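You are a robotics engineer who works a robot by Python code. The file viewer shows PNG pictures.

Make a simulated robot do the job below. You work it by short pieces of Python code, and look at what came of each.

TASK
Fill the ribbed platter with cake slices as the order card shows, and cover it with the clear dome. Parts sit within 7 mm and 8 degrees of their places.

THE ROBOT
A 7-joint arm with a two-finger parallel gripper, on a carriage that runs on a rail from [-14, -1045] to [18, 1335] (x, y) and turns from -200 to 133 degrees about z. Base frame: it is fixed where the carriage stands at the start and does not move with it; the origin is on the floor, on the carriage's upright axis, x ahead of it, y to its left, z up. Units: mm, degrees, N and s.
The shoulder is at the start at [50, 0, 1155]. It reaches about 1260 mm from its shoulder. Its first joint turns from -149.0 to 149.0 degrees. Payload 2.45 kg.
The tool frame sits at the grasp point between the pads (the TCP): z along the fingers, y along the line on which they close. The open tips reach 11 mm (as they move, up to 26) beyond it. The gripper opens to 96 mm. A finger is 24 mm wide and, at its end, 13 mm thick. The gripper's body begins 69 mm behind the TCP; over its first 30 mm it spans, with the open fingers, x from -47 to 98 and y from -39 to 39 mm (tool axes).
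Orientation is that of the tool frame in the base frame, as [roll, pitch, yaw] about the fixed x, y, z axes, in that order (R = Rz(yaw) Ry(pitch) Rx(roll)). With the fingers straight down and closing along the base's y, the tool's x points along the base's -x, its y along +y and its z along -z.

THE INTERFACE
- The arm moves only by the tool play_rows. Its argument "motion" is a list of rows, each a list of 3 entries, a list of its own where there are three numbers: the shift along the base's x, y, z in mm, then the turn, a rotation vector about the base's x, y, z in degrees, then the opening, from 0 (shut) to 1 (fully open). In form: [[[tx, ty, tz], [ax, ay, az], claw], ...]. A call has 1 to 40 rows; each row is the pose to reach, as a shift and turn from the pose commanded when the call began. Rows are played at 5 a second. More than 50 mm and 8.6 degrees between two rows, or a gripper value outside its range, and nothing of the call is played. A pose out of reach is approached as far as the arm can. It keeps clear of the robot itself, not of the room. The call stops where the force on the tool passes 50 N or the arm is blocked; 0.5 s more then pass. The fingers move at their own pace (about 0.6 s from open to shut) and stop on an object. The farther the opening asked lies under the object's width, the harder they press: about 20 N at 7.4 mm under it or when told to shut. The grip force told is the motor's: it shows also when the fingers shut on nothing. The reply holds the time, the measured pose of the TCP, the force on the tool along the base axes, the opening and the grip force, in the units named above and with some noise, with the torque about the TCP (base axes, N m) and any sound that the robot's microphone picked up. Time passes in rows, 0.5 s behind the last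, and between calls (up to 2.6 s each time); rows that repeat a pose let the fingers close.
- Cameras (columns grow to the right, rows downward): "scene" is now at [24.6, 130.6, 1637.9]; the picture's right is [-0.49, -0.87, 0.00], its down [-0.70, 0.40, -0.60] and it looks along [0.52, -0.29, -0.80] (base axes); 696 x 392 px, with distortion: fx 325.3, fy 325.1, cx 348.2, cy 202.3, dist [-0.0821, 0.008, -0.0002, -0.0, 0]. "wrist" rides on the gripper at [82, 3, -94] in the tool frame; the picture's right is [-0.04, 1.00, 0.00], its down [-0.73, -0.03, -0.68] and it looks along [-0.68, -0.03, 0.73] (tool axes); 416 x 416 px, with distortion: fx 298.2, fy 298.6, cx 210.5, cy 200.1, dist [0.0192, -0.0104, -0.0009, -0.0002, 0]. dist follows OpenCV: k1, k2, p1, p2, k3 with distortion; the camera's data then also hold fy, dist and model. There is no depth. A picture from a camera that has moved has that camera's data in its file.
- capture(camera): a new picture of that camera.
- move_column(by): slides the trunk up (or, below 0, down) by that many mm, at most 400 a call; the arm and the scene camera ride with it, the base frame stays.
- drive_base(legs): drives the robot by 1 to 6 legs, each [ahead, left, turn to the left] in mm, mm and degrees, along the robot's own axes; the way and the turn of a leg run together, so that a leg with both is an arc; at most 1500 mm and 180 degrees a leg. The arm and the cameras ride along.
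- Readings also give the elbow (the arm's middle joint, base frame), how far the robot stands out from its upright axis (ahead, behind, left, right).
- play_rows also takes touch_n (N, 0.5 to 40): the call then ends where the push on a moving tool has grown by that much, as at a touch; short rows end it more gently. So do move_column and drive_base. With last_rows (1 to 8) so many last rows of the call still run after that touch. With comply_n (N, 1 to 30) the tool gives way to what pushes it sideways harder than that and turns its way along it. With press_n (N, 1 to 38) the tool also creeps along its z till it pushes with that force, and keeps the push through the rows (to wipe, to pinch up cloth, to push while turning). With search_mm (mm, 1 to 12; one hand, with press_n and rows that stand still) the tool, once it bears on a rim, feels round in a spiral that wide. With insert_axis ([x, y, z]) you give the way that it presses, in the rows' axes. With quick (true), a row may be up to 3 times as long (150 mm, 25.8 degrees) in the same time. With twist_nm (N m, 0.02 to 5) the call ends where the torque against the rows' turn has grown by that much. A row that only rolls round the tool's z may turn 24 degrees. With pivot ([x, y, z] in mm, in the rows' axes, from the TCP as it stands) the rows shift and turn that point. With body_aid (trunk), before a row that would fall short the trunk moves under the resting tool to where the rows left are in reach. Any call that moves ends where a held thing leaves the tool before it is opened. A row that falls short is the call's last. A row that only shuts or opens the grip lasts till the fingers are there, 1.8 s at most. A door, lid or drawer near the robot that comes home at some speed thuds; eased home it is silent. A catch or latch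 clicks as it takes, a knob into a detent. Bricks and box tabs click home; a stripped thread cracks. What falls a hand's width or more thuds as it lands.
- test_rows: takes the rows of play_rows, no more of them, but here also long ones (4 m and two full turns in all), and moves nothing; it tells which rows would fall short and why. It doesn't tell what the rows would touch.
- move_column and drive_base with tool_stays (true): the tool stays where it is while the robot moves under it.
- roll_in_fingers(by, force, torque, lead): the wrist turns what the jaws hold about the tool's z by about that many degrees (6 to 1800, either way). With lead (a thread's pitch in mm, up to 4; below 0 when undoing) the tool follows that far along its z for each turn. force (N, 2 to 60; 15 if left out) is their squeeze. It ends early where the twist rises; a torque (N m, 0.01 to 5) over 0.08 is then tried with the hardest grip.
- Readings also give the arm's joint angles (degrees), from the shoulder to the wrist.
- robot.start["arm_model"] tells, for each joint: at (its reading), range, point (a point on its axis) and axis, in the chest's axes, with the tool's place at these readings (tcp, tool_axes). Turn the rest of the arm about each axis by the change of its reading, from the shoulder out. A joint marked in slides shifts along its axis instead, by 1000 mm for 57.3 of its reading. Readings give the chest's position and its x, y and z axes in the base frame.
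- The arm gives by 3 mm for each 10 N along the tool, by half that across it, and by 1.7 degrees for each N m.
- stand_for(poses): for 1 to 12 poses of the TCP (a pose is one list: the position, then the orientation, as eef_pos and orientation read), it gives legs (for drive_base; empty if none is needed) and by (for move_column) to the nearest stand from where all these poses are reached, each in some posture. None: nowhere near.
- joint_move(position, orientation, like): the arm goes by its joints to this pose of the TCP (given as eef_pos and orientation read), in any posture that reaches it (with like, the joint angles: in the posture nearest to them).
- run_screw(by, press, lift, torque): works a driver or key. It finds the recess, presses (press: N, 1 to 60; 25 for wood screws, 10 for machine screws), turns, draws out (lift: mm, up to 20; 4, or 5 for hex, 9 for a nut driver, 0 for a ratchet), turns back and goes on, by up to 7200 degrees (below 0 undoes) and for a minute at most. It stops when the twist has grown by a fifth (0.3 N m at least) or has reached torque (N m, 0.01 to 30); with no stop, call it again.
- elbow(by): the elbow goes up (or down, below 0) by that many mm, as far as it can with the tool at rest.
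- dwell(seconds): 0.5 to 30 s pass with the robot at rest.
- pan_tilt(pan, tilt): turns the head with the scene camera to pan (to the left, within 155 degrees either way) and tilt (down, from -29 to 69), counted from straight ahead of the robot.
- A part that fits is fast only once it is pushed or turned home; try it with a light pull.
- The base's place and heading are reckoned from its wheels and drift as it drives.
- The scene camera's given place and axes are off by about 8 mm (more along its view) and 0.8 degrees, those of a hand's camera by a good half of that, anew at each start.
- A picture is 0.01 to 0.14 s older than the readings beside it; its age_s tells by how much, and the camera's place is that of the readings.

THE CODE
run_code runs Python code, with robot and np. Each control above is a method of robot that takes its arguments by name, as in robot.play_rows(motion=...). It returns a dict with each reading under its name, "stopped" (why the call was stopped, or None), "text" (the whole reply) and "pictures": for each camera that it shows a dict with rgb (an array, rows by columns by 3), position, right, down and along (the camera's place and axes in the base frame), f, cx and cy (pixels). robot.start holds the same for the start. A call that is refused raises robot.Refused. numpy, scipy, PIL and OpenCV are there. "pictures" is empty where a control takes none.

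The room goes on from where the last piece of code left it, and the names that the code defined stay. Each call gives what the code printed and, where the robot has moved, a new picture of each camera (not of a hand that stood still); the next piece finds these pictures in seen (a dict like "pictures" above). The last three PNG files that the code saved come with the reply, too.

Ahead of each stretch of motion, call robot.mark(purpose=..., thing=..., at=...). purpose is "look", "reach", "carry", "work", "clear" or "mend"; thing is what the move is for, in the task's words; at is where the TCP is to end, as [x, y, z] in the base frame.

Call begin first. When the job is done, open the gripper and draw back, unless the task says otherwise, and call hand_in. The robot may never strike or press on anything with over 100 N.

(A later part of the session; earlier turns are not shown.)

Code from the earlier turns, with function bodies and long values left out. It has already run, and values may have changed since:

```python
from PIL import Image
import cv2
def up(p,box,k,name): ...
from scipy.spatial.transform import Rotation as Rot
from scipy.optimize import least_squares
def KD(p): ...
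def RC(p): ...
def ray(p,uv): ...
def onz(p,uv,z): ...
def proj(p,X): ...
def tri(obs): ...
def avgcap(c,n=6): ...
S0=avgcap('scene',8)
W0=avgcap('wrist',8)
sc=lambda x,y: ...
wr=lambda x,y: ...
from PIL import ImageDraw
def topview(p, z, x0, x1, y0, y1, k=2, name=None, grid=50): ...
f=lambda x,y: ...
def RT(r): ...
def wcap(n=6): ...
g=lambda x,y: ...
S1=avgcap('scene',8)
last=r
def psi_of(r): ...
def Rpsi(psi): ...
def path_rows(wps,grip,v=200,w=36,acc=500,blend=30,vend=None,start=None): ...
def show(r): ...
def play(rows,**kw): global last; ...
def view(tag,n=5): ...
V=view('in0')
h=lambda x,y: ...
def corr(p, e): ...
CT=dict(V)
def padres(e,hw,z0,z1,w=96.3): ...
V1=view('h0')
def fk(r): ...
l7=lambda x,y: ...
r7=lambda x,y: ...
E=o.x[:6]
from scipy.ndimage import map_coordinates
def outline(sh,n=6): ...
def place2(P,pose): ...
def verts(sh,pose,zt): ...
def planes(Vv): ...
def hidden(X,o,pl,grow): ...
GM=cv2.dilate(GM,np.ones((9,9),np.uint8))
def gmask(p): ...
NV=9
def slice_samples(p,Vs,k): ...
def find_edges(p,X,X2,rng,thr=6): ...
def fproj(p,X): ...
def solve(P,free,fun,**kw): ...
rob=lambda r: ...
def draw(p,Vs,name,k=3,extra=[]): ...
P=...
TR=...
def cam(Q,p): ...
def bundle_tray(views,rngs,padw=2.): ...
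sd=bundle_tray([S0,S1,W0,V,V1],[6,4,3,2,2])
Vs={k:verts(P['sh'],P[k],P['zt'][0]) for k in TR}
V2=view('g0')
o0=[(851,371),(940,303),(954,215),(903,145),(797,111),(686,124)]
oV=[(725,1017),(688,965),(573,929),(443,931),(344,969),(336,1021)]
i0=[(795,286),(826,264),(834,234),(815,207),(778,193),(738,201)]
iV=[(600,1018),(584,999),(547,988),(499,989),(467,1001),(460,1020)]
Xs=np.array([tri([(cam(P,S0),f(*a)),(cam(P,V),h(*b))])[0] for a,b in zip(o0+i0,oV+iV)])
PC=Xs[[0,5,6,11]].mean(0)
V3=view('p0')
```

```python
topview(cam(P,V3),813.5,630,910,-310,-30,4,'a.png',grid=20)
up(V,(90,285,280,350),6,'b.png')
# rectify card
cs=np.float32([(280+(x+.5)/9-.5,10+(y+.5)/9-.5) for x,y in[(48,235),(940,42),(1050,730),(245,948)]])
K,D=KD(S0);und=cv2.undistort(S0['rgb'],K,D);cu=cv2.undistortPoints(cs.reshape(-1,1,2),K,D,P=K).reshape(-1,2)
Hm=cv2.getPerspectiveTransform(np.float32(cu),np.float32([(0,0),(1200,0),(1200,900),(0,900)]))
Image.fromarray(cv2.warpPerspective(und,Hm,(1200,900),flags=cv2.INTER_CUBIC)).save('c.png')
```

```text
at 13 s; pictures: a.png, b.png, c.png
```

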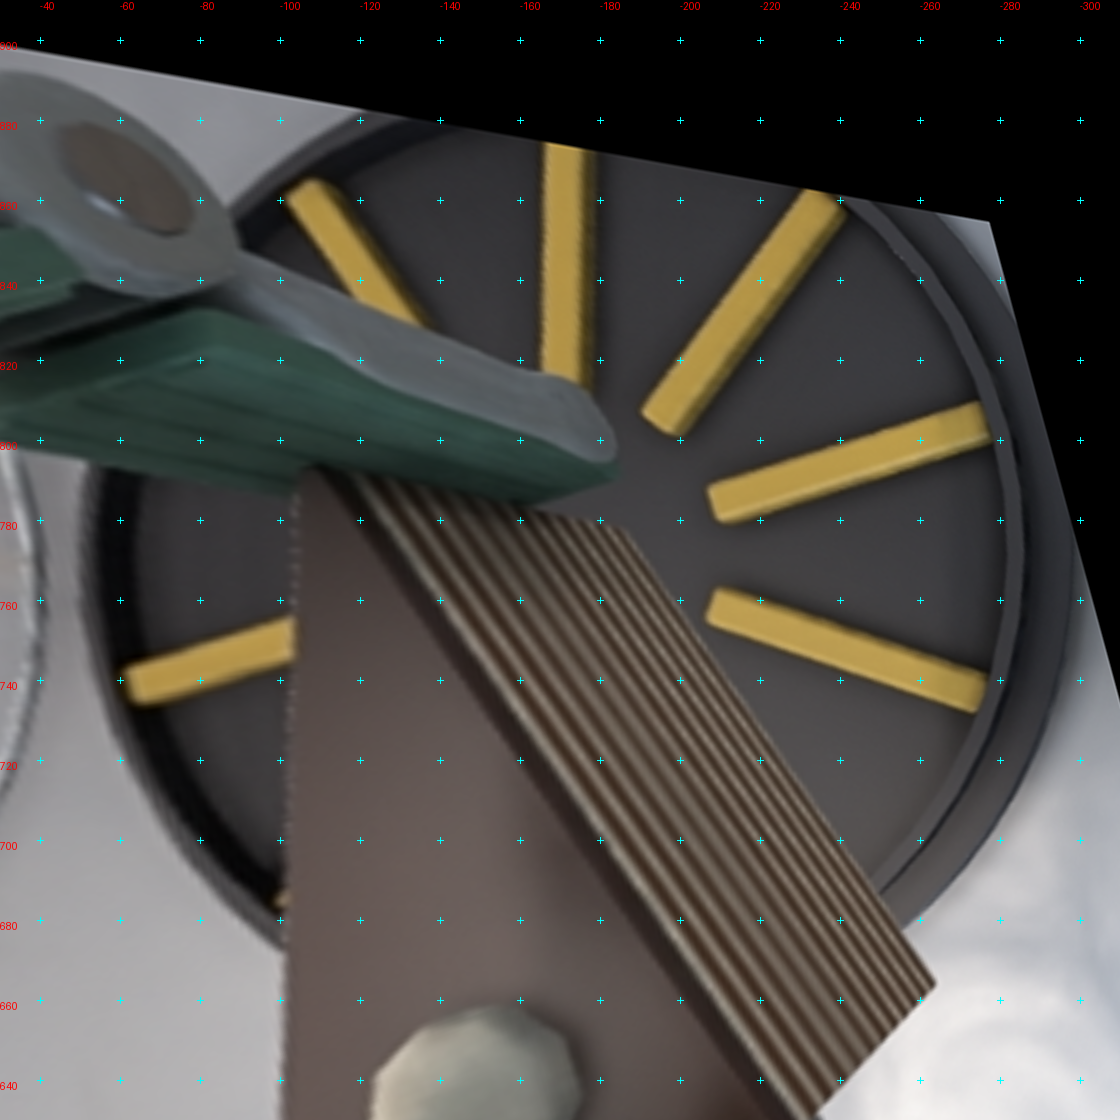

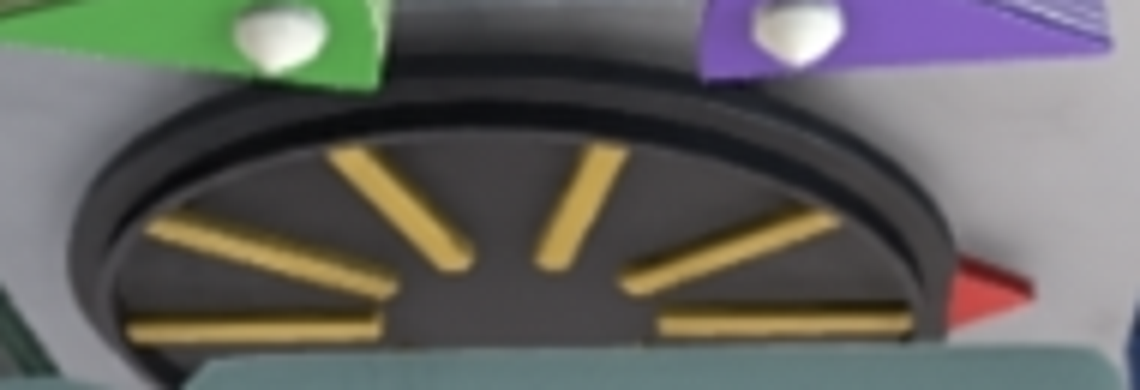

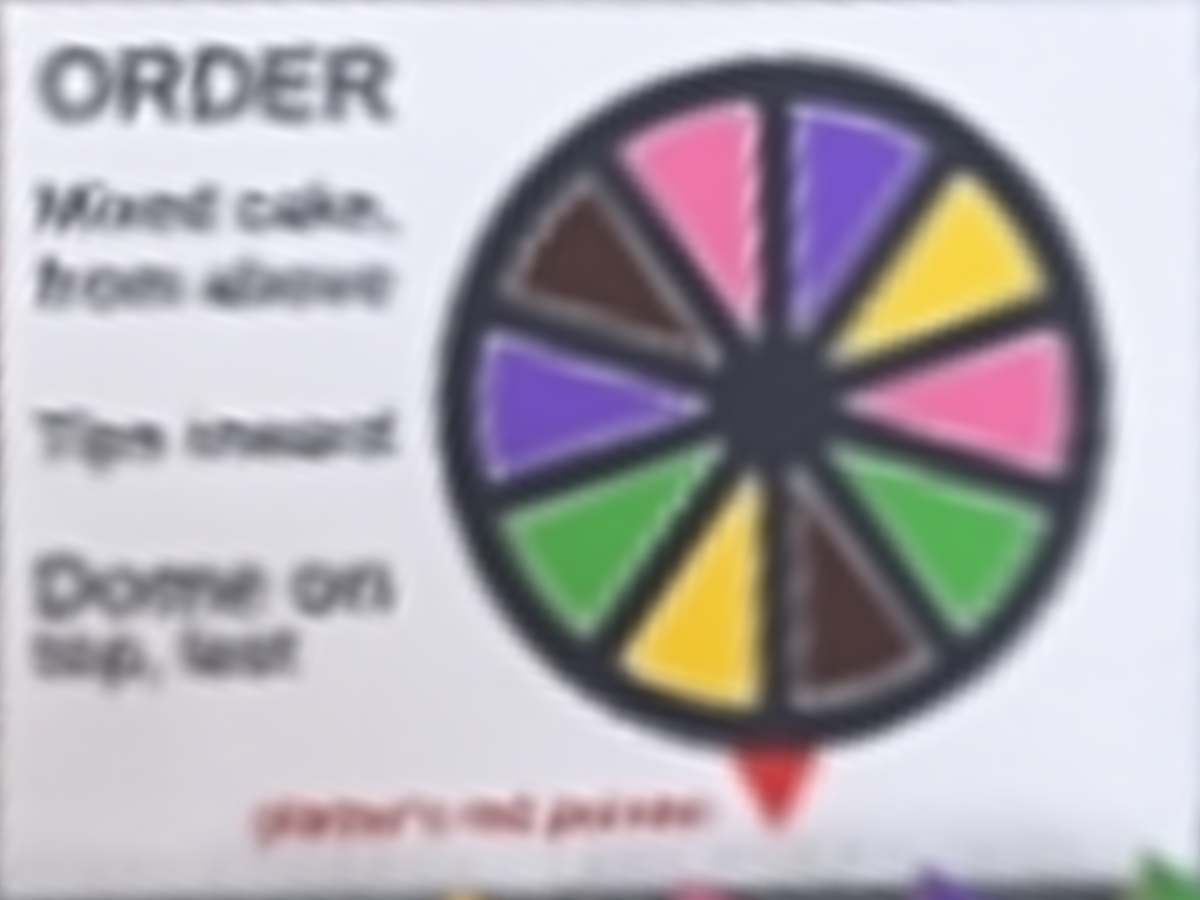

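```python
# platter points: kind, angle, t  ; pl=(cx,cy,yaw) ; ps=(zfloor,ribh,ribhw,r0,rin,rout,ringh,rdisc)
P['pl']=np.array([771.8,-169.7,-1.]);P['ps']=np.array([809.5,4,4.7,40,113,117,9,127.])
def plat_pts(Q,S):
    zf,rh,hw,r0,ri,ro,gh,rd=Q['ps'];kind,ang,t,sg=S.T
    u=np.select([kind<=1,kind==2,kind==3,kind==4,kind==5,kind==6,kind==7],[r0+t*(ri-r0),r0+0*t,ri+0*t,ro+0*t,rd+0*t,ri+0*t,ro+0*t])
    v=np.select([kind<=1,kind==2],[sg*hw,t*hw],t)
    z=np.select([kind==0,kind==1,kind==2,kind==3,kind==4],[zf+rh,zf,zf+rh,zf+gh,zf+gh],zf)
    a=np.radians(ang+Q['pl'][2])
    return np.c_[Q['pl'][0]+u*np.cos(a)-v*np.sin(a),Q['pl'][1]+u*np.sin(a)+v*np.cos(a),z]
def plat_samples(Q,q,Vs):
    S=[];o=q['position'];zf,rh,hw,r0,ri,ro,gh,rd=Q['ps'];c=Q['pl'][:2]
    for k in range(10):
        a=np.radians(36*k+Q['pl'][2]);n=np.array([-np.sin(a),np.cos(a)]);e=np.array([np.cos(a),np.sin(a)])
        for sg in(-1,1):
            vis=sg*n@(o[:2]-c)>hw
            pp=fproj(q,plat_pts(Q,np.array([[0,36*k,.5,sg],[1,36*k,.5,sg],[0,36*k,.6,sg]])));tg=pp[2]-pp[0];dd=pp[1]-pp[0]
            sep=abs(tg[0]*dd[1]-tg[1]*dd[0])/np.linalg.norm(tg)
            if not vis or sep<.4: S+=[(0,36*k,t,sg) for t in np.linspace(.06,.85,10)]
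            elif sep>2.5: S+=[(kk,36*k,t,sg) for kk in(0,1) for t in np.linspace(.06,.85,5)]
        if e@(o[:2]-c)>r0 and q['rgb'].shape[1]==416: S+=[(2,36*k,t,0) for t in(-.4,0,.4)]
    for a in np.arange(0,360,4.):
        e=np.array([np.cos(np.radians(a)),np.sin(np.radians(a))]);dd=e@(o[:2]-c);offrib=abs((a+18)%36-18)>5
        if q['rgb'].shape[1]==416:
            if offrib: S.append((3,a,0,0))
            if dd>ro+40: S+=[(4,a,0,0),(7,a,0,0)]
            if dd<ri-100 and offrib: S.append((6,a,0,0))
        sl=(ro-dd)/(o[2]-zf)*gh
        if sl>rd-ro+1: S.append((4,a,0,0))
        elif sl<rd-ro-2 and dd<rd: S.append((5,a,0,0))
    S=np.array(S,float);X=plat_pts(Q,S);ok=np.ones(len(S),bool)
    for Vv in Vs.values(): ok&=~hidden(X,o,planes(Vv),3.)
    return S[ok]
def plat_lines(Q):
    L=[plat_pts(Q,np.array([(kk,a,0,0) for a in np.arange(0,361,5.)])) for kk in(3,4,5)]
    return L+[plat_pts(Q,np.array([(0,36*k,1,1),(0,36*k,0,1),(0,36*k,0,-1),(0,36*k,1,-1)],float)) for k in range(10)]
def vq(Q,k):
    if k in TR: return verts(Q['sh'],Q[k],Q['zt'][0])
    if k.startswith('hand'): return verts(Q['sh'],Q[k][:3],Q[k][3])
    return verts(Q['sh'],Q[k],Q['ps'][0]+Q['sh'][4])
for p in(S0,S1,W0,V,V1): p['obj']=list(TR)
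rest=[k for k in TR if k!='brown1']
V2['obj']=rest+['handg0'];P['handg0']=np.r_[P['brown1'],P['zt']]
V3['obj']=rest+['handp0'];P['handp0']=np.array([727,-258,17.2,938.])
def bundle(views,rngs,free,glob=True,vsd=(.8,.8,.8,.1,.1,.1),plat=True,verbose=True):
  for p in views: P.setdefault('v'+p['tag'],np.zeros(6))
  for rng in rngs:
    obs=[]
    for p in views:
        q=cam(P,p);Vs={k:vq(P,k) for k in p['obj']};L=[]
        far=p['tag']=='w0' or p['rgb'].shape[1]!=416;rg=max(1.5,rng/2) if far else rng
        for k in Vs:
            I,J,T=slice_samples(q,Vs,k)
            if len(I)==0: continue
            X=Vs[k][I]*(1-T[:,None])+Vs[k][J]*T[:,None]
            ok,uv,nr=find_edges(q,X,X+(Vs[k][J]-Vs[k][I])*.02,rg)
            if ok.sum()>3: L.append((k,I[ok],J[ok],T[ok,None],uv[ok],nr[ok]))
        S=plat_samples(P,q,Vs);ok,uv,nr=find_edges(q,plat_pts(P,S),plat_pts(P,S+[0,0,.02,0]),rg);ok&=plat
        obs.append((p,L,S[ok],np.concatenate([l[4] for l in L]+[uv[ok]]),np.concatenate([l[5] for l in L]+[nr[ok]])))
    keys={l[0] for ob in obs for l in ob[1]};P0=dict(P)
    def fun(Q):
        Vs={k:vq(Q,k) for k in keys};R=[]
        for p,L,S,uv,nr in obs:
            q=cam(Q,p);X=np.concatenate([Vs[k][I]*(1-T)+Vs[k][J]*T for k,I,J,T,_,_ in L]+[plat_pts(Q,S)])
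            R.append(rob(((fproj(q,X)-uv)*nr).sum(1)/.5)*.6)
            R.append(Q['v'+p['tag']]/vsd)
        R+=[(Q[k]-P0[k])/10 for k in free]
        if glob: R+=[Q['E']/[3,3,4,.4,.4,.4],Q['Es']/[5,5,8,.6,.6,.6],Q['drv']/[2,4,.2],padres(Q['E'],*Q['pad'])/2,[(Q['pad'][1]-11)/1,(Q['sh'][1]-1.5)/1]]
        return np.concatenate(R)
    o,sd=solve(P,(['sh','zt','E','Es','pad','drv','pl','ps'] if glob else [])+free+['v'+p['tag'] for p in views],fun)
  if verbose: print('fit n',len(o.fun),'rms',round(np.sqrt(np.mean(o.fun**2)),2))
  return sd
GH=np.zeros((416,416),np.uint8)
cv2.fillPoly(GH,[(np.array([(15,720),(60,665),(140,660),(230,480),(290,455),(330,465),(345,530),(312,630),(328,670),(280,805),(245,810),(335,1050),(370,1030),(825,1025),(850,1060),(915,1030),(975,790),(928,670),(952,560),(945,440),(1005,445),(1095,630),(1190,640),(1225,720),(1080,1100),(1248,1200),(1248,1248),(0,1248),(0,1130),(185,1105)])/3).astype(np.int32)],1)
GH=cv2.dilate(GH,np.ones((7,7),np.uint8))
def gmask(p):
    if p['rgb'].shape[1]!=416: return p.get('mask',np.zeros(p['rgb'].shape[:2],np.uint8))
    w=p.get('w',96);return GM if w>95 else GH if w<86 else cv2.dilate(GM|GH,np.ones((5,5),np.uint8))
def dv(p,name,k=3): draw(cam(P,p),{m:vq(P,m) for m in p['obj']},name,k,plat_lines(P))
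def carry_pose(pose,pa,pb):
    qa,qb=cam(P,pa),cam(P,pb);R=RC(qb)@RC(qa).T
    X=R@(np.array([pose[0],pose[1],pose[3]])-qa['position'])+qb['position']
    return np.array([X[0],X[1],pose[2]+np.degrees(np.arctan2(R[1,0],R[0,0])),X[2]])
bundle([V2],[5,3,2],['handg0'],glob=False);P['handp0']=carry_pose(P['handg0'],V2,V3)
sd=bundle([S0,S1,W0,V,V1,V2,V3],[4,3,2,2],list(TR)+['handg0','handp0'])
for k in sd: print(k,P[k],sd[k])
dv(V3,'a.png');dv(V2,'b.png')
```

```text
fit n 137 rms 0.51
code10:53: RuntimeWarning: invalid value encountered in cast
  ui=uv.round().astype(int).clip(0,[Ww-1,Hh-1]);ok&=gmask(p)[ui[:,1],ui[:,0]]==0
fit n 3287 rms 0.42
sh [83.85  1.74 27.28  4.86 38.83] [0.26 0.11 0.09 0.13 0.19]
zt [841.77] [1.27]
E [ 1.31 -0.05  2.93  0.49  0.31 -0.11] [0.37 0.76 0.99 0.07 0.11 0.11]
Es [ 1.    1.16  6.56  0.11  0.03 -0.1 ] [2.47 2.55 2.7  0.14 0.14 0.14]
pad [ 11.47  10.75 -31.79] [0.36 0.95 1.17]
drv [-0.18  1.1   0.01] [1.32 1.55 0.09]
pl [ 772.62 -169.45   -0.7 ] [0.89 1.11 0.17]
ps [808.16   5.26   4.8   40.19 113.23 117.15   7.37 126.48] [1.32 0.27 0.1  0.31 0.41 0.42 0.23 0.47]
purple1 [ 667.44 -370.23  165.01] [0.58 0.75 0.44]
yellow1 [ 707.47 -457.21    0.22] [0.5  0.66 0.3 ]
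brown1 [ 708.39 -537.57    2.55] [0.51 0.61 0.23]
white [ 708.39 -617.87   -0.61] [0.58 0.61 0.21]
green1 [ 816.4  -376.71    0.88] [0.65 0.84 0.41]
pink1 [ 817.09 -457.19   -2.18] [0.61 0.76 0.42]
brown2 [ 818.17 -537.11    0.11] [0.62 0.7  0.3 ]
blue [ 818.5  -616.86    2.41] [0.69 0.71 0.31]
yellow2 [ 925.83 -376.44   -1.21] [1.09 1.05 0.86]
pink2 [ 927.37 -456.04    1.51] [1.14 1.01 0.91]
purple2 [ 928.75 -536.18   -1.59] [0.88 0.92 0.82]
green2 [ 928.34 -615.46    0.77] [1.24 1.02 0.9 ]
handg0 [ 708.62 -538.86    2.07  842.65] [0.55 0.69 0.32 1.33]
handp0 [ 726.83 -259.79   16.88  939.23] [0.73 0.9  0.33 1.34]
vs0 [0.08 0.04 0.1  0.01 0.04 0.01] [0.77 0.77 0.76 0.08 0.08 0.08]
vs1 [-0.06 -0.02 -0.04 -0.   -0.04 -0.01] [0.77 0.77 0.76 0.08 0.08 0.08]
vw0 [ 0.13  0.48 -0.54 -0.07 -0.02 -0.05] [0.77 0.7  0.72 0.07 0.08 0.08]
vin0 [ 0.16 -0.55 -0.29  0.1   0.06 -0.01] [0.51 0.47 0.49 0.06 0.07 0.06]
vh0 [-0.1   0.39  0.24 -0.    0.05  0.02] [0.45 0.44 0.43 0.06 0.07 0.07]
vg0 [ 0.04 -0.14  0.95 -0.03 -0.01  0.01] [0.45 0.46 0.44 0.07 0.07 0.07]
vp0 [ 0.   -0.24 -0.5   0.02 -0.06  0.02] [0.67 0.62 0.64 0.08 0.09 0.09]
at 13 s; pictures: a.png, b.png
```

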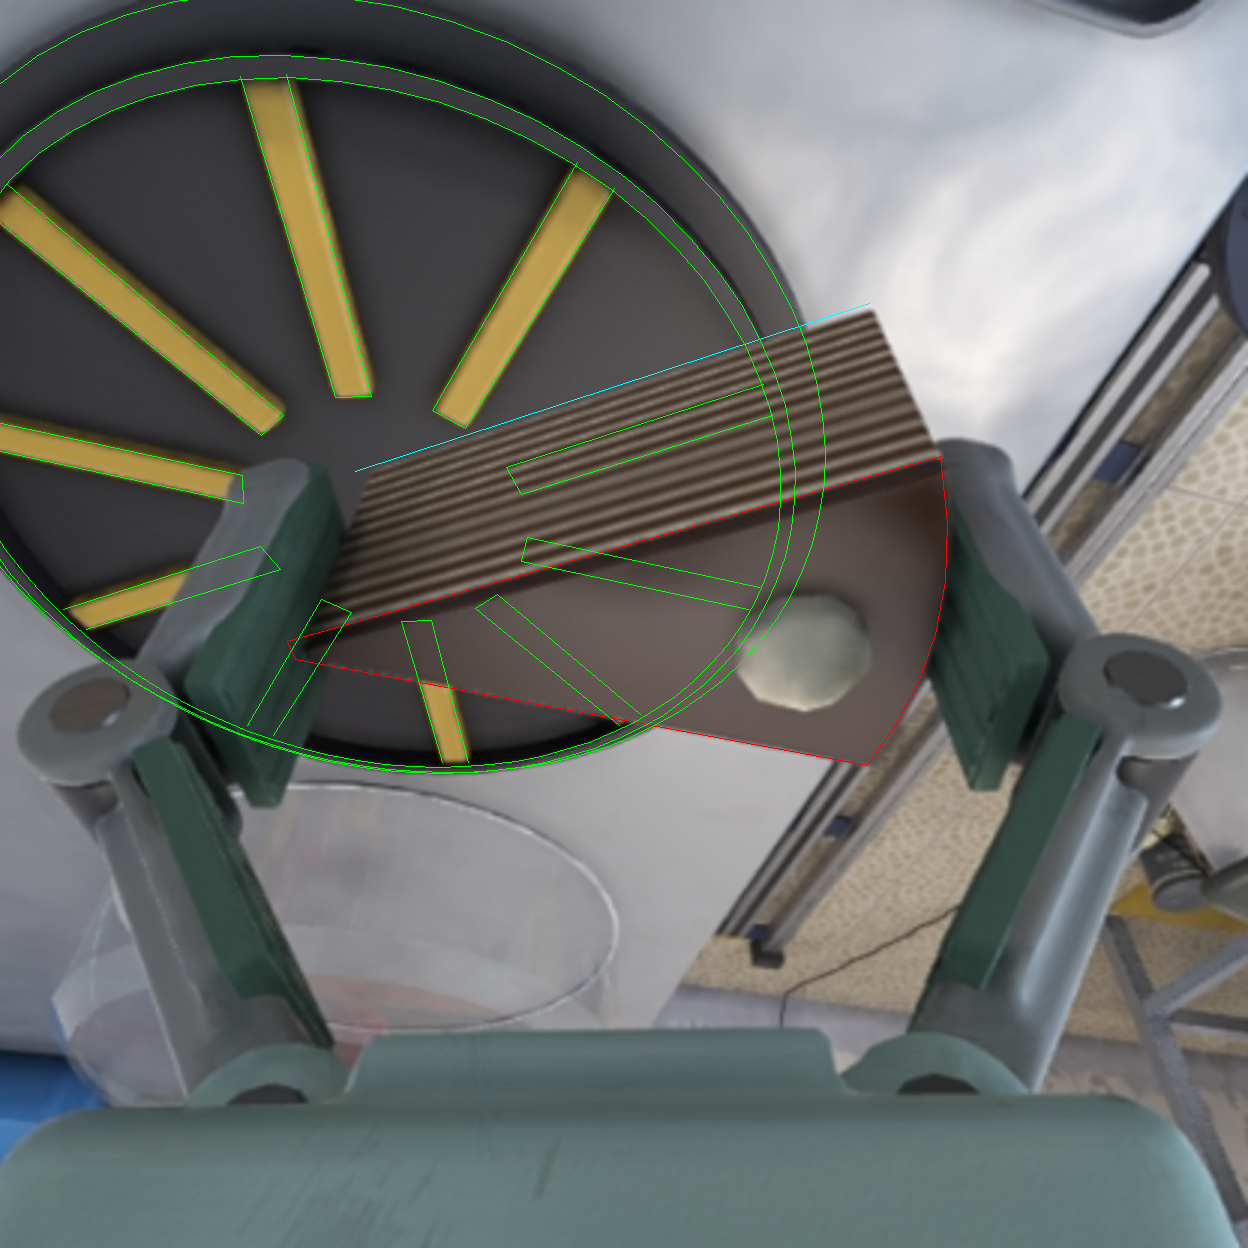

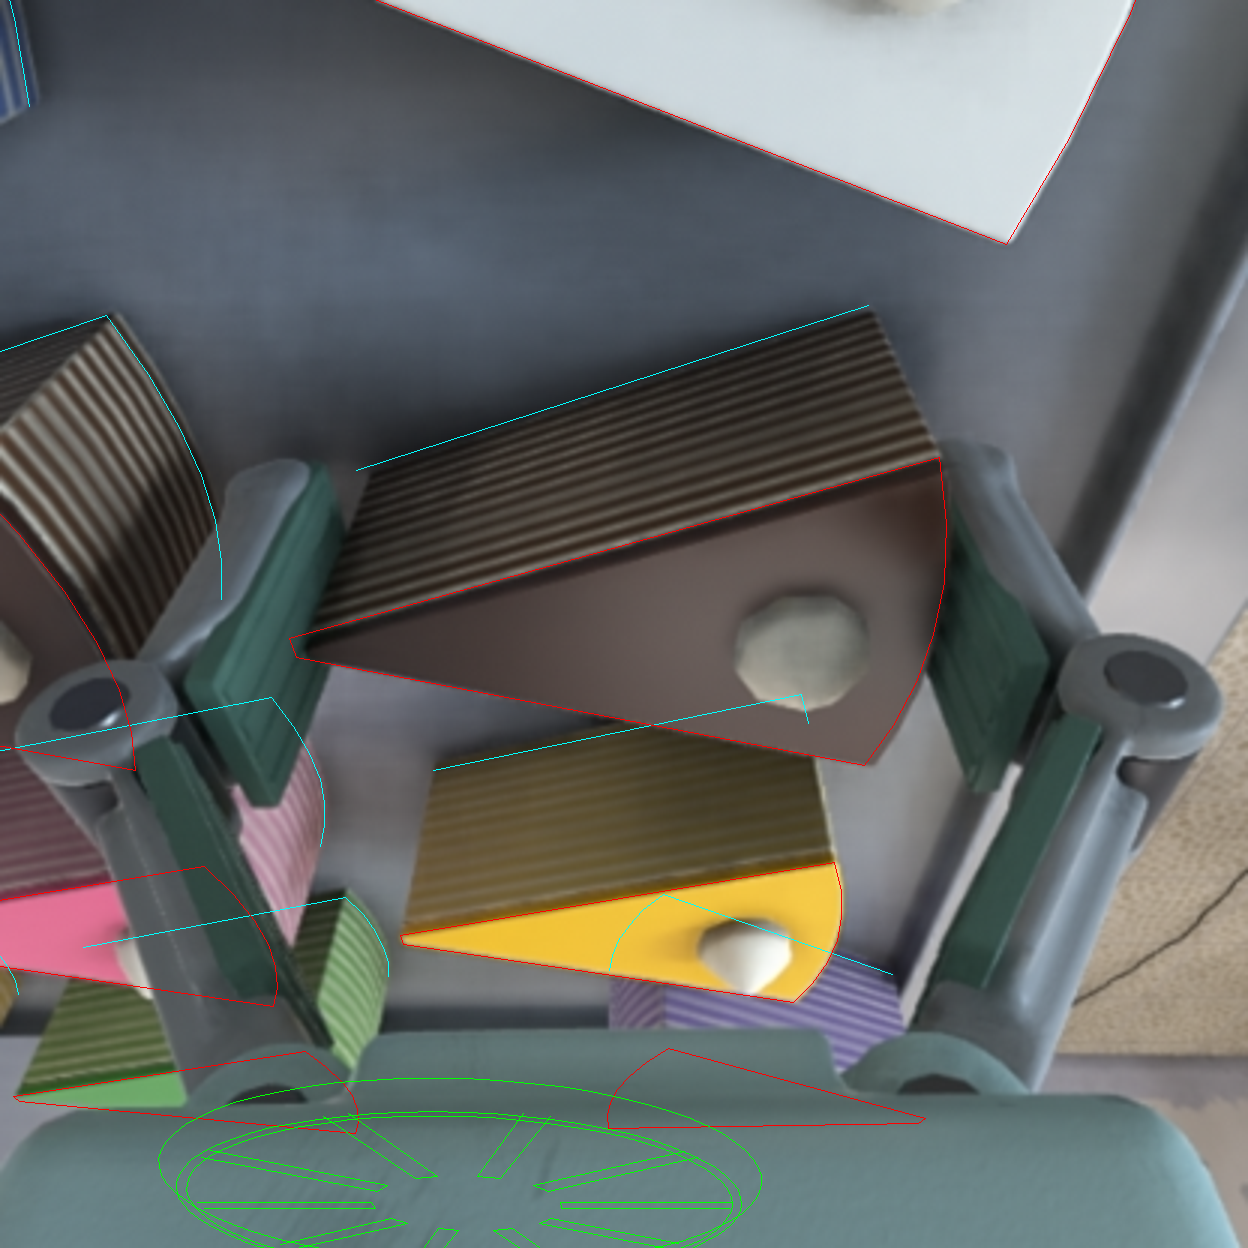

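```python
import warnings;warnings.filterwarnings('ignore')
def verts(sh,pose,zt):
    P_=place2(outline(sh),pose);n=len(P_)
    return np.r_[np.c_[P_,np.full(n,zt)],np.c_[P_,np.full(n,zt-sh[4])],np.c_[P_,np.full(n,zt-sh[5])]]
def planes(Vv):
    n=NV;P_=Vv[:n,:2];e=np.roll(P_,-1,0)-P_;N=np.c_[e[:,1],-e[:,0],np.zeros(n)];N/=np.linalg.norm(N,axis=1)[:,None]
    d=(N[:,:2]*P_).sum(1)
    return np.r_[N,[[0,0,1],[0,0,-1]]],np.r_[d,Vv[0,2],-Vv[NV,2]]
def slice_samples(p,Vs,k):
    Vv=Vs[k];o=p['position'];N,d=planes(Vv);fr=(N@o-d)>0;out=[]
    for i in range(1,NV):
        j=(i+1)%NV;ts=np.linspace(.06,.94,12) if i in(1,NV-1) else [.3,.7];b=2*NV*fr[i]
        out+=[(i+b,j+b,t) for t in ts]
        if fr[i]: out+=[(i+NV,j+NV,t) for t in ts[::2]]
    for i in range(NV):
        if fr[i]!=fr[i-1 if i else NV-1]: out+=[(i,i+NV,t) for t in np.linspace(.1,.9,7)]
    out.append((0,1,.5))
    I=np.array([q[0] for q in out]);J=np.array([q[1] for q in out]);T=np.array([q[2] for q in out])
    X=Vv[I]*(1-T[:,None])+Vv[J]*T[:,None];ok=np.ones(len(X),bool)
    for m in Vs:
        if m!=k: ok&=~hidden(X,o,planes(Vs[m]),2.)
        kn=Vs[m][5]+(Vs[m][:2].mean(0)-Vs[m][5])*.22+[0,0,5];D=o-X;D/=np.linalg.norm(D,axis=1)[:,None];w=kn-X;tt=(w*D).sum(1)
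        ok&=~((tt>0)&(np.linalg.norm(w-tt[:,None]*D,axis=1)<11))
    return I[ok],J[ok],T[ok]
P['sh']=np.r_[P['sh'][:5],2.5]
sd=bundle([S0,S1,W0,V,V1,V2,V3],[5,4,3,2,2],list(TR)+['handg0','handp0'])
for k in sd: print(k,P[k],sd[k])
print(padres(P['E'],*P['pad']))
dv(V3,'a.png');dv(V2,'b.png')
```

```text
fit n 3518 rms 0.42
sh [83.84  1.38 27.08  4.54 39.88  1.06] [0.25 0.13 0.1  0.13 0.24 0.17]
zt [842.06] [1.28]
E [ 1.28 -0.1   2.86  0.47  0.31 -0.1 ] [0.37 0.76 0.99 0.07 0.11 0.11]
Es [ 1.94  2.05  5.03  0.14 -0.04 -0.08] [2.43 2.5  2.66 0.13 0.14 0.13]
pad [ 11.49  10.74 -31.81] [0.36 0.95 1.17]
drv [-1.01  1.23  0.01] [1.31 1.52 0.09]
pl [ 772.85 -168.63   -0.77] [0.89 1.1  0.17]
ps [807.52   5.58   4.77  40.5  114.06 116.26   7.21 127.04] [1.32 0.27 0.1  0.33 0.4  0.41 0.23 0.44]
purple1 [ 667.53 -369.84  165.41] [0.58 0.74 0.39]
yellow1 [ 707.71 -456.87    0.15] [0.5  0.66 0.32]
brown1 [ 708.58 -537.32    2.47] [0.5  0.6  0.22]
white [ 708.74 -617.68   -0.66] [0.58 0.61 0.21]
green1 [ 816.88 -376.23    0.93] [0.65 0.84 0.39]
pink1 [ 817.56 -456.89   -2.12] [0.6  0.76 0.39]
brown2 [ 818.59 -536.94    0.33] [0.62 0.7  0.28]
blue [ 818.98 -616.73    2.33] [0.68 0.7  0.29]
yellow2 [ 926.87 -376.02   -1.18] [1.08 1.04 0.81]
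pink2 [ 928.32 -455.64    1.55] [1.13 1.   0.85]
purple2 [ 929.36 -535.82   -1.42] [0.87 0.9  0.74]
green2 [ 929.19 -615.42    0.78] [1.22 1.   0.83]
handg0 [ 708.33 -537.86    2.07  841.86] [0.55 0.68 0.29 1.32]
handp0 [ 728.3  -261.35   16.92  941.22] [0.73 0.89 0.32 1.33]
vs0 [ 0.04  0.03  0.12  0.02  0.02 -0.  ] [0.77 0.77 0.76 0.08 0.08 0.08]
vs1 [ 0.01  0.02 -0.07 -0.01 -0.02 -0.  ] [0.77 0.77 0.76 0.08 0.08 0.08]
vw0 [ 0.1   0.26 -0.55 -0.07 -0.01 -0.07] [0.77 0.7  0.72 0.07 0.08 0.08]
vin0 [ 0.04 -0.59  0.01  0.08  0.05 -0.01] [0.51 0.46 0.49 0.06 0.07 0.06]
vh0 [-0.13  0.43  0.32 -0.03  0.05  0.03] [0.45 0.44 0.43 0.06 0.07 0.06]
vg0 [ 0.05 -0.17  1.32  0.03 -0.01  0.04] [0.45 0.46 0.44 0.07 0.07 0.07]
vp0 [ 0.07 -0.07 -1.32  0.01 -0.05 -0.  ] [0.66 0.62 0.63 0.08 0.09 0.09]
[-1.48 -0.68 -1.63 -1.85  1.36  1.37  1.85  0.22  1.57 -0.2   1.68 -0.77 -1.74  1.37 -1.67  0.08]
at 13 s; pictures: a.png, b.png
```

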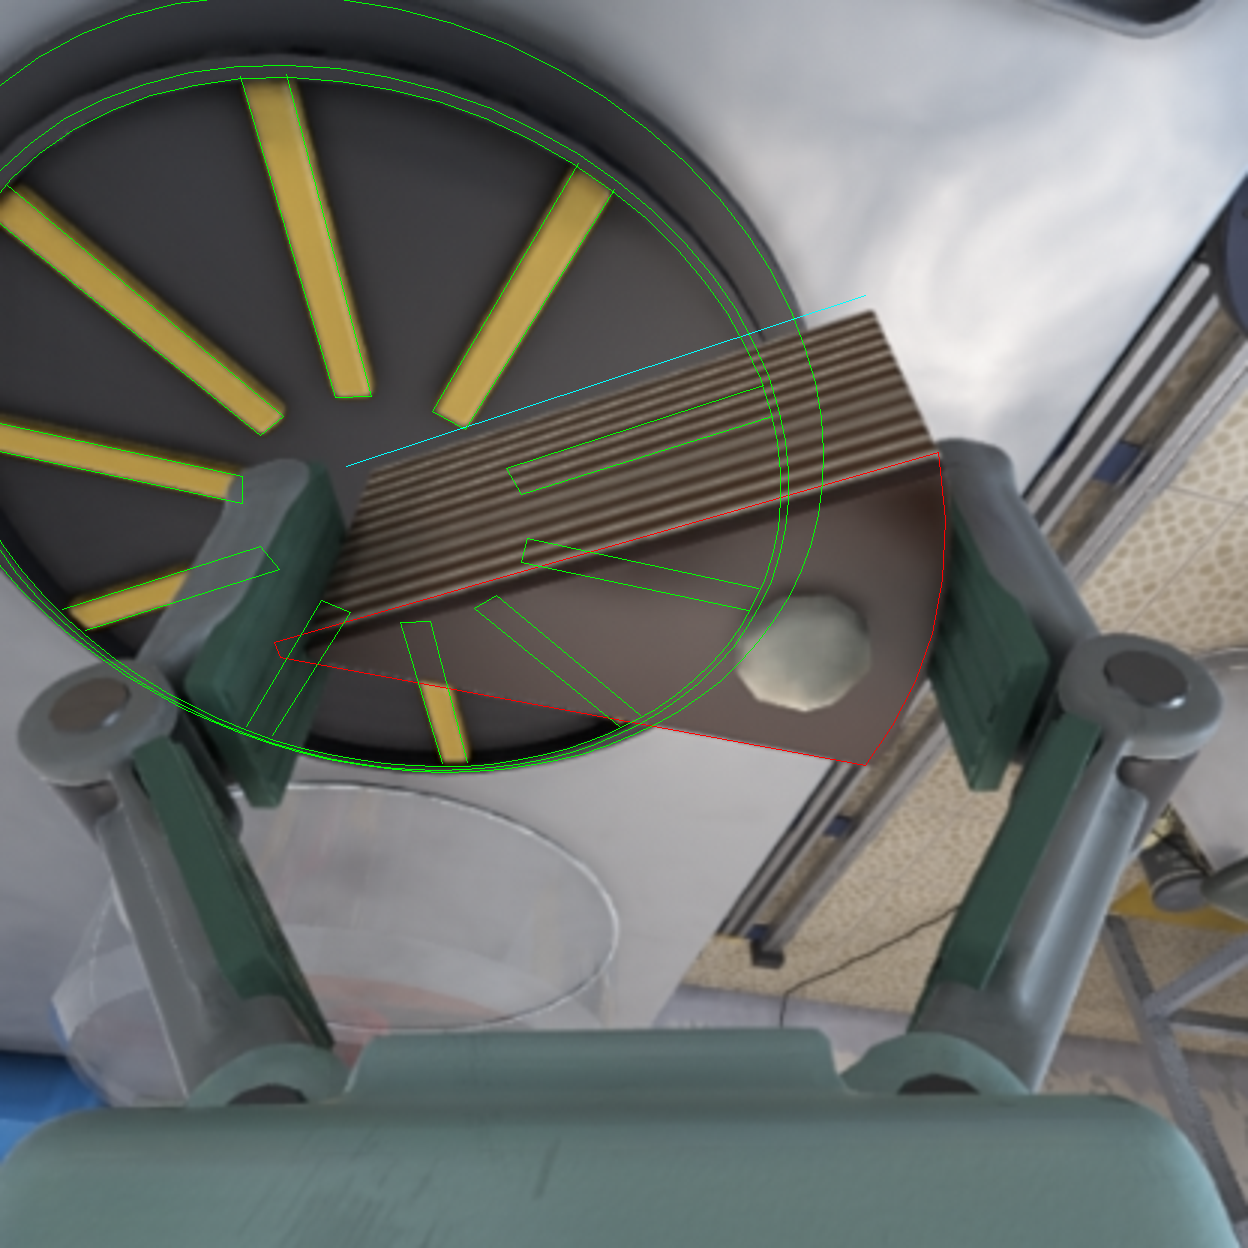

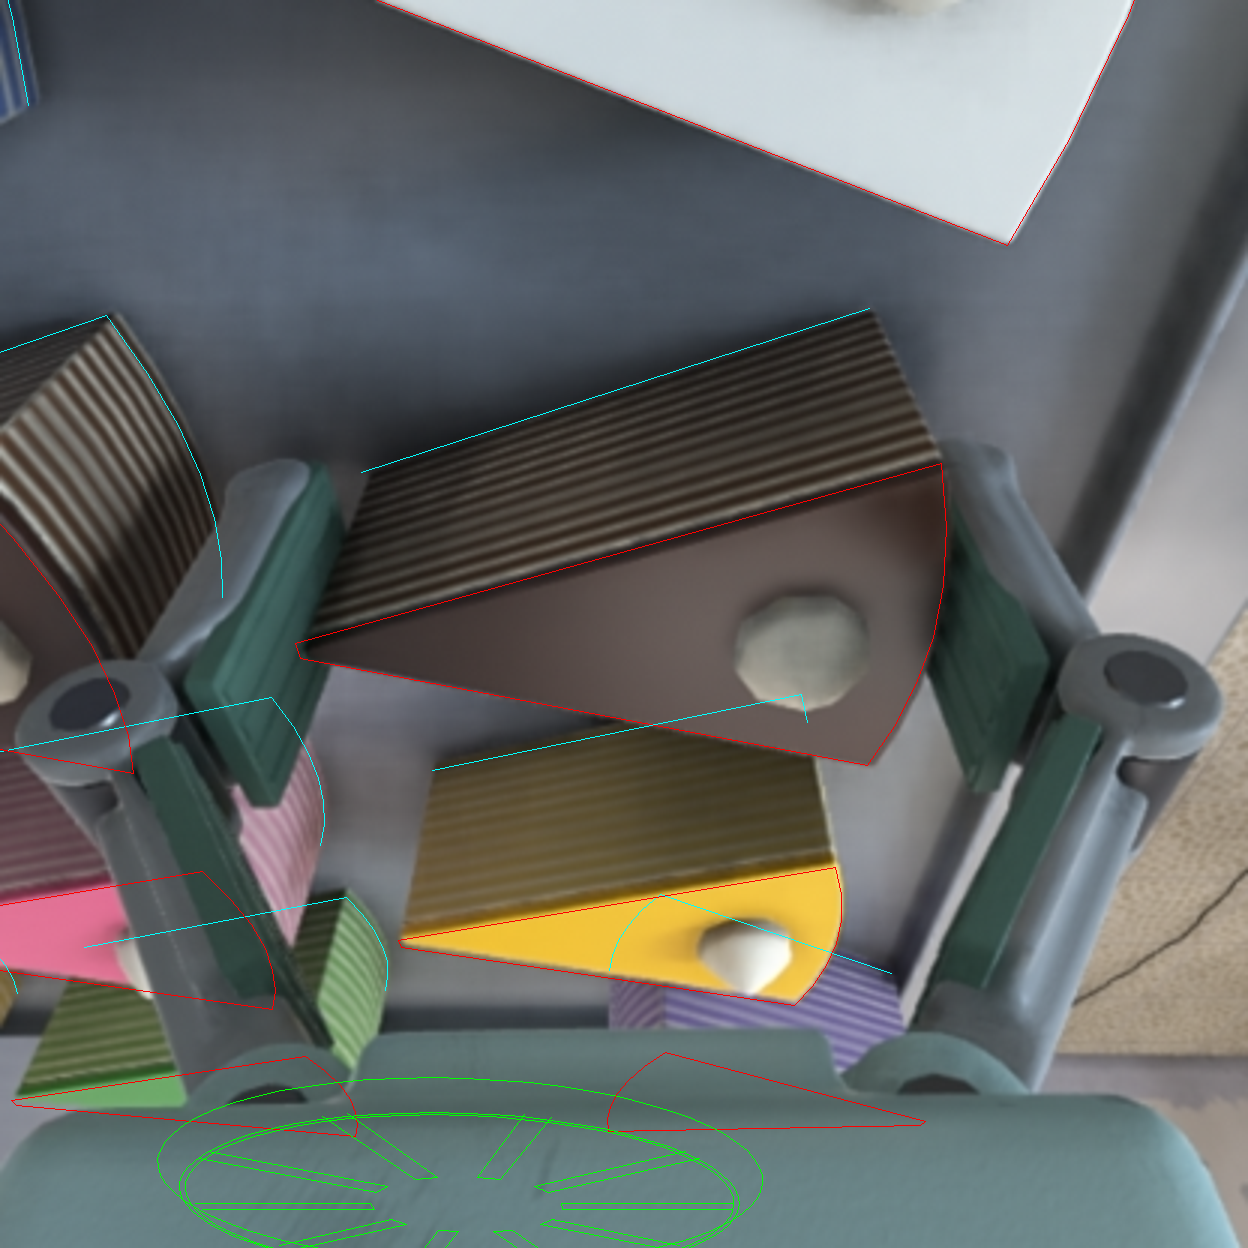

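```python
def slice_samples(p,Vs,k):
    Vv=Vs[k];o=p['position'];N,d=planes(Vv);fr=(N@o-d)>0;out=[];near=np.linalg.norm(Vv[0]-o)<330
    for i in range(1,NV):
        j=(i+1)%NV;ts=np.linspace(.06,.94,14) if i in(1,NV-1) else [.2,.5,.8];b=2*NV*fr[i]
        if not(near and fr[i]): out+=[(i+b,j+b,t) for t in ts]
        if fr[i]: out+=[(i+NV,j+NV,t) for t in ts]
    for i in range(NV):
        if fr[i]!=fr[i-1 if i else NV-1]: out+=[(i,i+NV,t) for t in np.linspace(.1,.92,10)]
    if not fr[0]: out.append((0,1,.5))
    I=np.array([q[0] for q in out]);J=np.array([q[1] for q in out]);T=np.array([q[2] for q in out])
    X=Vv[I]*(1-T[:,None])+Vv[J]*T[:,None];ok=np.ones(len(X),bool)
    for m in Vs:
        if m!=k: ok&=~hidden(X,o,planes(Vs[m]),2.)
        kn=Vs[m][5]+(Vs[m][:2].mean(0)-Vs[m][5])*.22+[0,0,5];D=o-X;D/=np.linalg.norm(D,axis=1)[:,None];w=kn-X;tt=(w*D).sum(1)
        ok&=~((tt>0)&(np.linalg.norm(w-tt[:,None]*D,axis=1)<11))
    return I[ok],J[ok],T[ok]
_ps=plat_samples
def plat_samples(Q,q,Vs):
    S=_ps(Q,q,Vs);return S[S[:,0]!=7]
P['ps'][4:6]=[113.2,117.2];P['sh'][:]=[83.5,1.5,27,4.6,40,1.5]
P['handg0']=np.array([708.2,-537.3,2.1,841.3])
bundle([V2],[3,2,2],['handg0'],glob=False);P['handp0']=carry_pose(P['handg0'],V2,V3)
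sd=bundle([S0,S1,W0,V,V1,V2,V3],[3,2,2],list(TR)+['handg0','handp0'])
for k in sd: print(k,P[k],sd[k])
print(padres(P['E'],*P['pad']),carry_pose(P['handg0'],V2,V3))
dv(V3,'a.png');dv(V2,'b.png')
```

```text
fit n 187 rms 0.54
fit n 4536 rms 0.41
sh [83.9   1.2  27.11  4.51 39.88  1.25] [0.23 0.13 0.09 0.11 0.2  0.2 ]
zt [842.4] [1.27]
E [ 1.38 -0.24  2.89  0.4   0.26 -0.13] [0.37 0.76 0.99 0.06 0.11 0.1 ]
Es [ 2.29  1.8   6.54  0.16 -0.05 -0.06] [2.3  2.27 2.59 0.12 0.13 0.13]
pad [ 11.49  10.72 -31.79] [0.36 0.95 1.17]
drv [-0.92  1.15  0.01] [1.28 1.46 0.09]
pl [ 772.77 -169.25   -0.7 ] [0.88 1.1  0.16]
ps [808.9    5.06   4.78  40.25 113.2  117.11   7.16 126.42] [1.36 0.36 0.1  0.29 0.44 0.47 0.41 0.48]
purple1 [ 667.77 -369.82  165.85] [0.57 0.74 0.37]
yellow1 [ 707.82 -457.53    0.76] [0.49 0.66 0.31]
brown1 [ 708.53 -537.29    2.5 ] [0.5  0.61 0.23]
white [ 708.89 -617.85   -0.53] [0.57 0.61 0.2 ]
green1 [ 817.1  -376.64    1.2 ] [0.65 0.83 0.36]
pink1 [ 817.65 -457.16   -2.01] [0.6  0.76 0.34]
brown2 [ 819.1  -536.88    0.72] [0.62 0.7  0.26]
blue [ 819.37 -616.71    2.29] [0.68 0.71 0.29]
yellow2 [ 926.81 -376.57   -1.48] [0.98 1.02 0.71]
pink2 [ 928.71 -456.17    1.71] [0.96 0.96 0.71]
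purple2 [ 929.35 -535.88   -1.23] [0.84 0.89 0.62]
green2 [ 929.26 -615.54    0.94] [1.07 0.95 0.7 ]
handg0 [ 707.51 -536.49    2.11  841.78] [0.52 0.64 0.28 1.3 ]
handp0 [ 724.89 -257.33   16.74  937.74] [0.7  0.87 0.31 1.32]
vs0 [0.05 0.07 0.06 0.02 0.03 0.01] [0.77 0.77 0.76 0.08 0.08 0.08]
vs1 [ 0.01 -0.02  0.01 -0.02 -0.03 -0.01] [0.77 0.77 0.76 0.08 0.08 0.08]
vw0 [ 0.08  0.16 -0.34 -0.05  0.01 -0.04] [0.77 0.69 0.71 0.07 0.08 0.08]
vin0 [ 0.07 -0.49 -0.07  0.11  0.07 -0.02] [0.51 0.47 0.48 0.06 0.07 0.06]
vh0 [ 0.2   0.34  0.22 -0.02 -0.    0.01] [0.45 0.44 0.43 0.06 0.07 0.07]
vg0 [-0.06  0.01  0.58 -0.02 -0.01  0.  ] [0.44 0.46 0.44 0.07 0.07 0.07]
vp0 [-0.22 -0.13 -0.61 -0.01 -0.05  0.03] [0.66 0.62 0.66 0.08 0.09 0.09]
[-1.48 -0.76 -1.59 -1.93  1.38  1.25  1.82  0.16  1.7  -0.2   1.78 -0.76 -1.78  1.44 -1.68  0.2 ] [ 725.11 -257.2    16.58  937.63]
at 13 s; pictures: a.png, b.png
```

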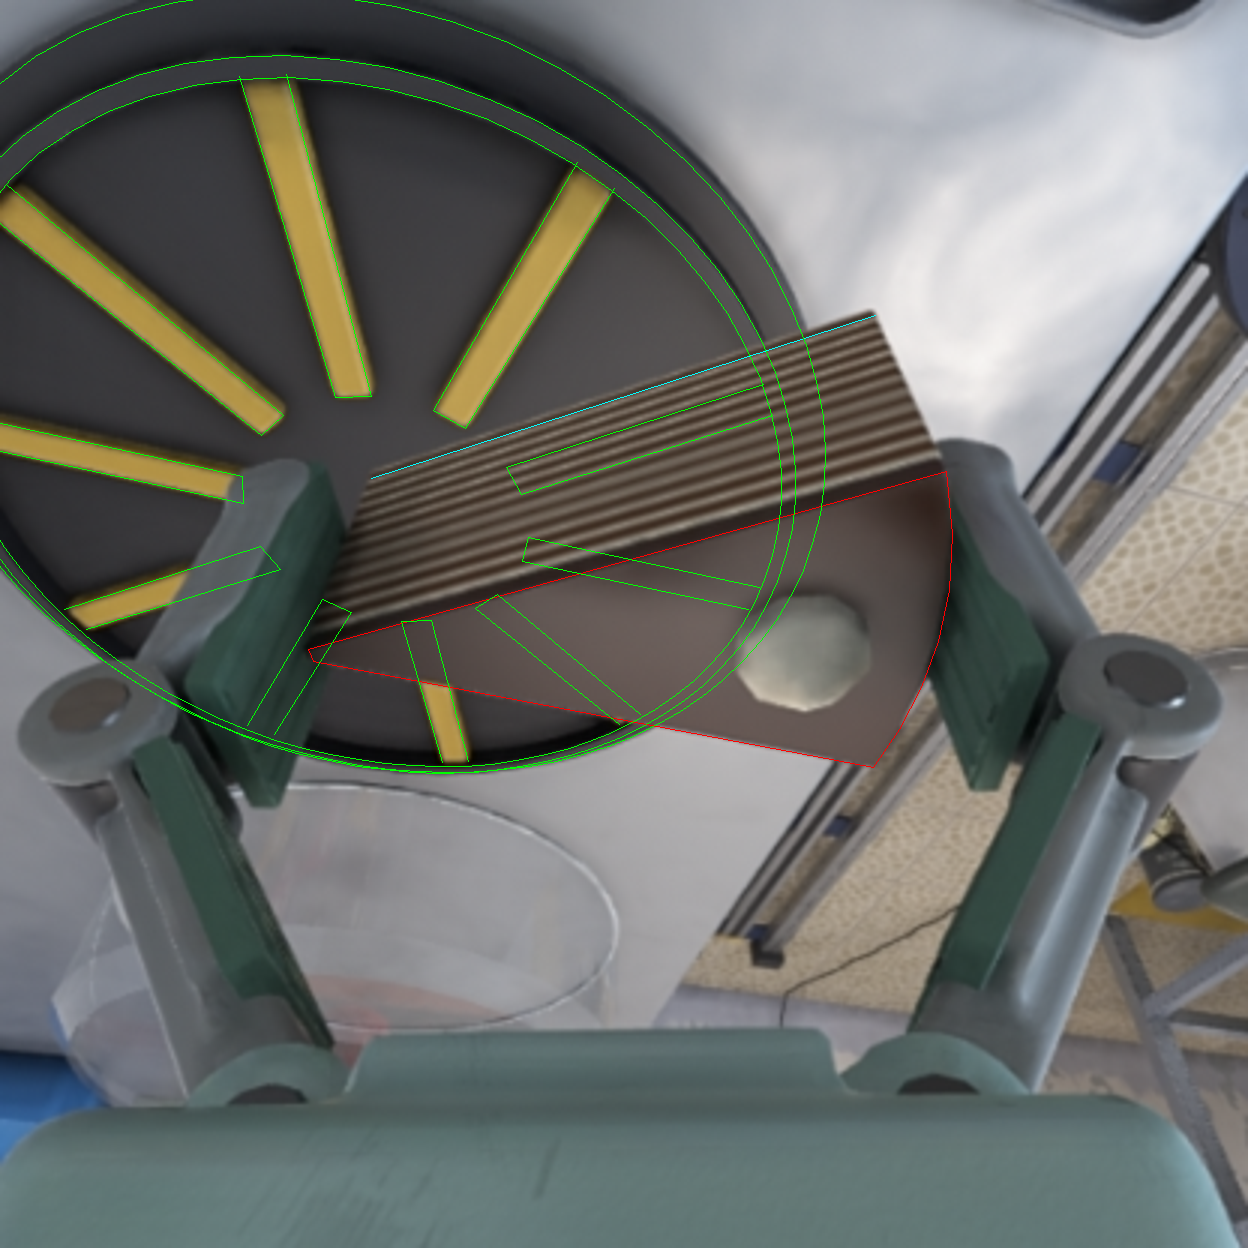

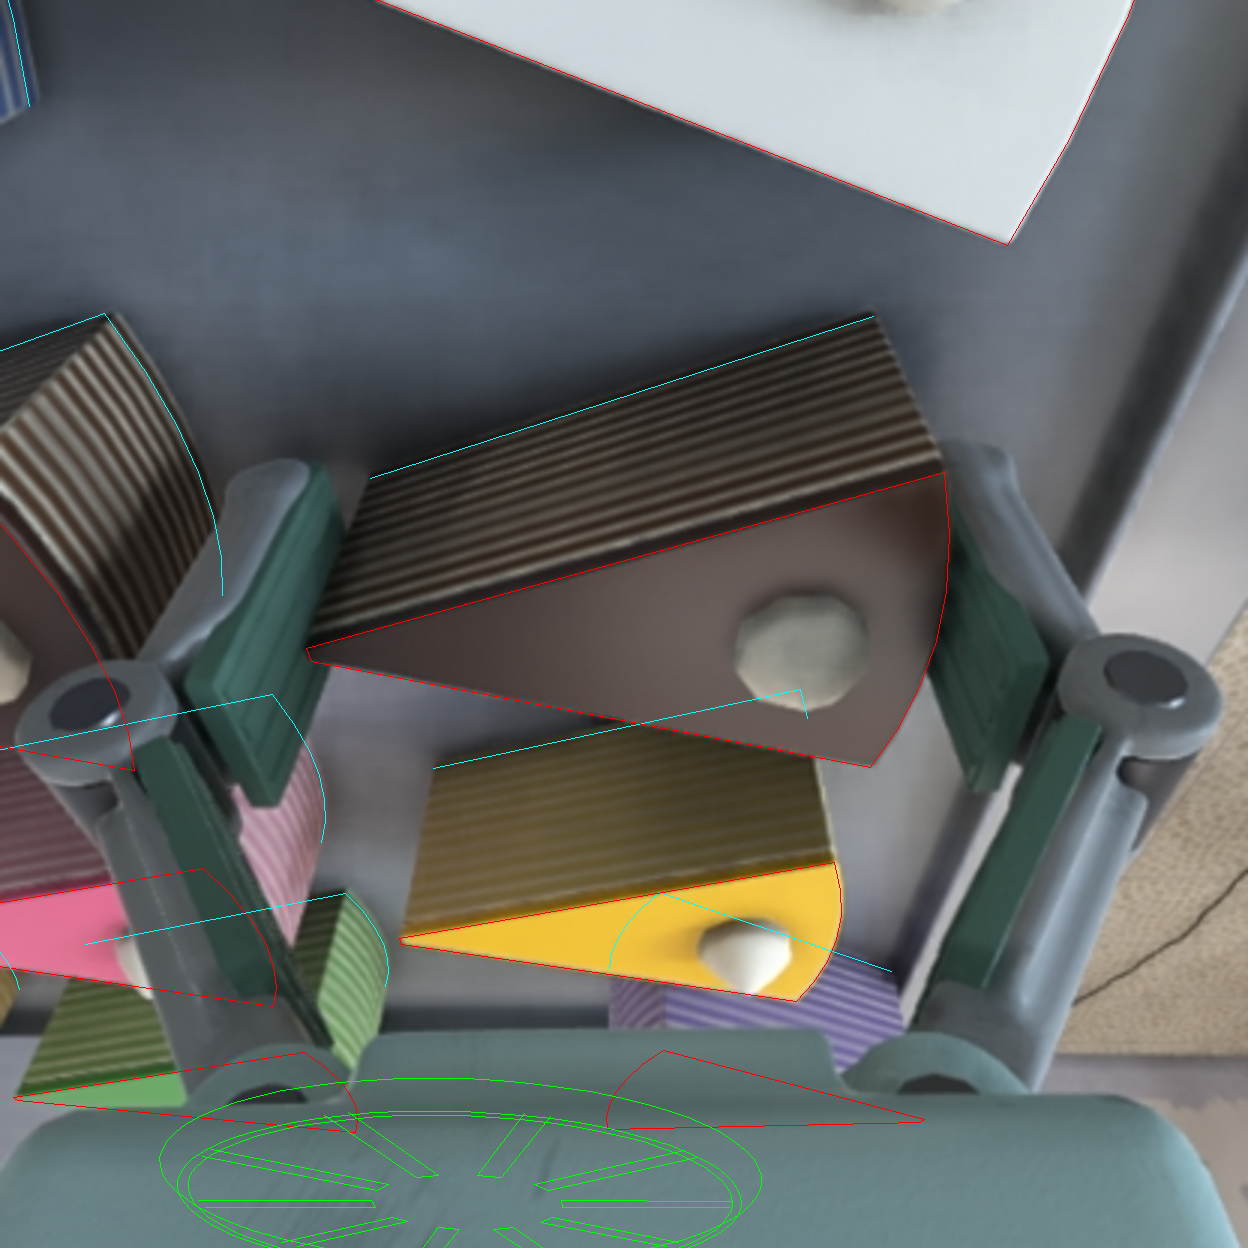

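```python
RS=68.3
wrap=lambda a:(a+180)%360-180
def slot(k):
    a=P['pl'][2]+198+36*k;return np.array([P['pl'][0]+RS*np.cos(np.radians(a)),P['pl'][1]+RS*np.sin(np.radians(a)),wrap(a+180)])
def rot2(v,a): return place2(np.array(v,float),np.array([0,0,a]))
def tcp_for(hp,goal,lift):
    # TCP pose (in readings' terms) that brings held slice hp to goal, lift mm over the platter floor
    t=np.array(last['eef_pos']);da=wrap(goal[2]-hp[2]);xy=goal[:2]+rot2(t[:2]-hp[:2],da)
    return np.array([xy[0],xy[1],t[2]+P['ps'][0]+P['sh'][4]+lift-hp[3],psi_of(last)+da])
def clear(pose,k):
    a=P['pl'][2]+198+36*k;O=place2(outline(P['sh']),pose[:3]);O=np.r_[O[2:],[O[1]*.82+O[2]*.18,O[0]*.82+O[-1]*.18]]
    O=rot2(O-P['pl'][:2],-a);s18,c18=np.sin(np.pi/10),np.cos(np.pi/10)
    e=rot2(pose[:2]-slot(k)[:2],-a)
    return 'err rad %.1f tan %.1f yaw %.1f | gaps rib %.1f %.1f ring %.1f'%(e[0],e[1],wrap(pose[2]-slot(k)[2]),(O[:,0]*s18-O[:,1]*c18).min()-P['ps'][2],(O[:,0]*s18+O[:,1]*c18).min()-P['ps'][2],P['ps'][4]-np.linalg.norm(O,axis=1).max())
OBJ=list(rest)
def look_held(tag,prev,k,name='a.png',fit=True):
    p=view(tag);p['obj']=list(OBJ)+['hand'+tag];P['hand'+tag]=carry_pose(P['hand'+prev['tag']],prev,p)
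    bundle([p],[4,3,2],['hand'+tag],glob=False,vsd=(1.5,1.5,1,.15,.15,.2))
    c=carry_pose(P['hand'+prev['tag']],prev,p);print('view',P['v'+tag],'fit',P['hand'+tag],'carried',c)
    if not fit: P['hand'+tag]=c
    hp=P['hand'+tag];print(clear(hp,k),'height %.1f'%(hp[3]-P['sh'][4]-P['ps'][0]));dv(p,name);return p,hp
P['handp0']=carry_pose(np.array([707.8,-536.9,2.2,842.2]),V2,V3)
T=tcp_for(P['handp0'],slot(0),16);print(T)
play(path_rows([T+[0,0,30,0],T],.83,v=150))
V4,hp=look_held('q0',V3,0,fit=False)
```

```text
[ 709.41 -192.72  857.93  107.83]
t 14.1 pos [708.0, -193.0, 857.3] ori [179.9, -0.1, -72.3] psi 107.7 F [-0.3, 0.6, -0.5] M [-0.03, 0.0, -0.02] w 84.2 gf 9.4 stop None []
fit n 133 rms 0.48
view [-0.65 -0.94 -0.05 -0.02 -0.11 -0.  ] fit [ 706.71 -191.23   17.92  865.88] carried [ 705.84 -189.86   17.21  864.83]
err rad 1.7 tan -0.2 yaw -0.1 | gaps rib 2.9 2.4 ring 1.2 height 16.0
at 14 s; pictures: scene, wrist, a.png
```

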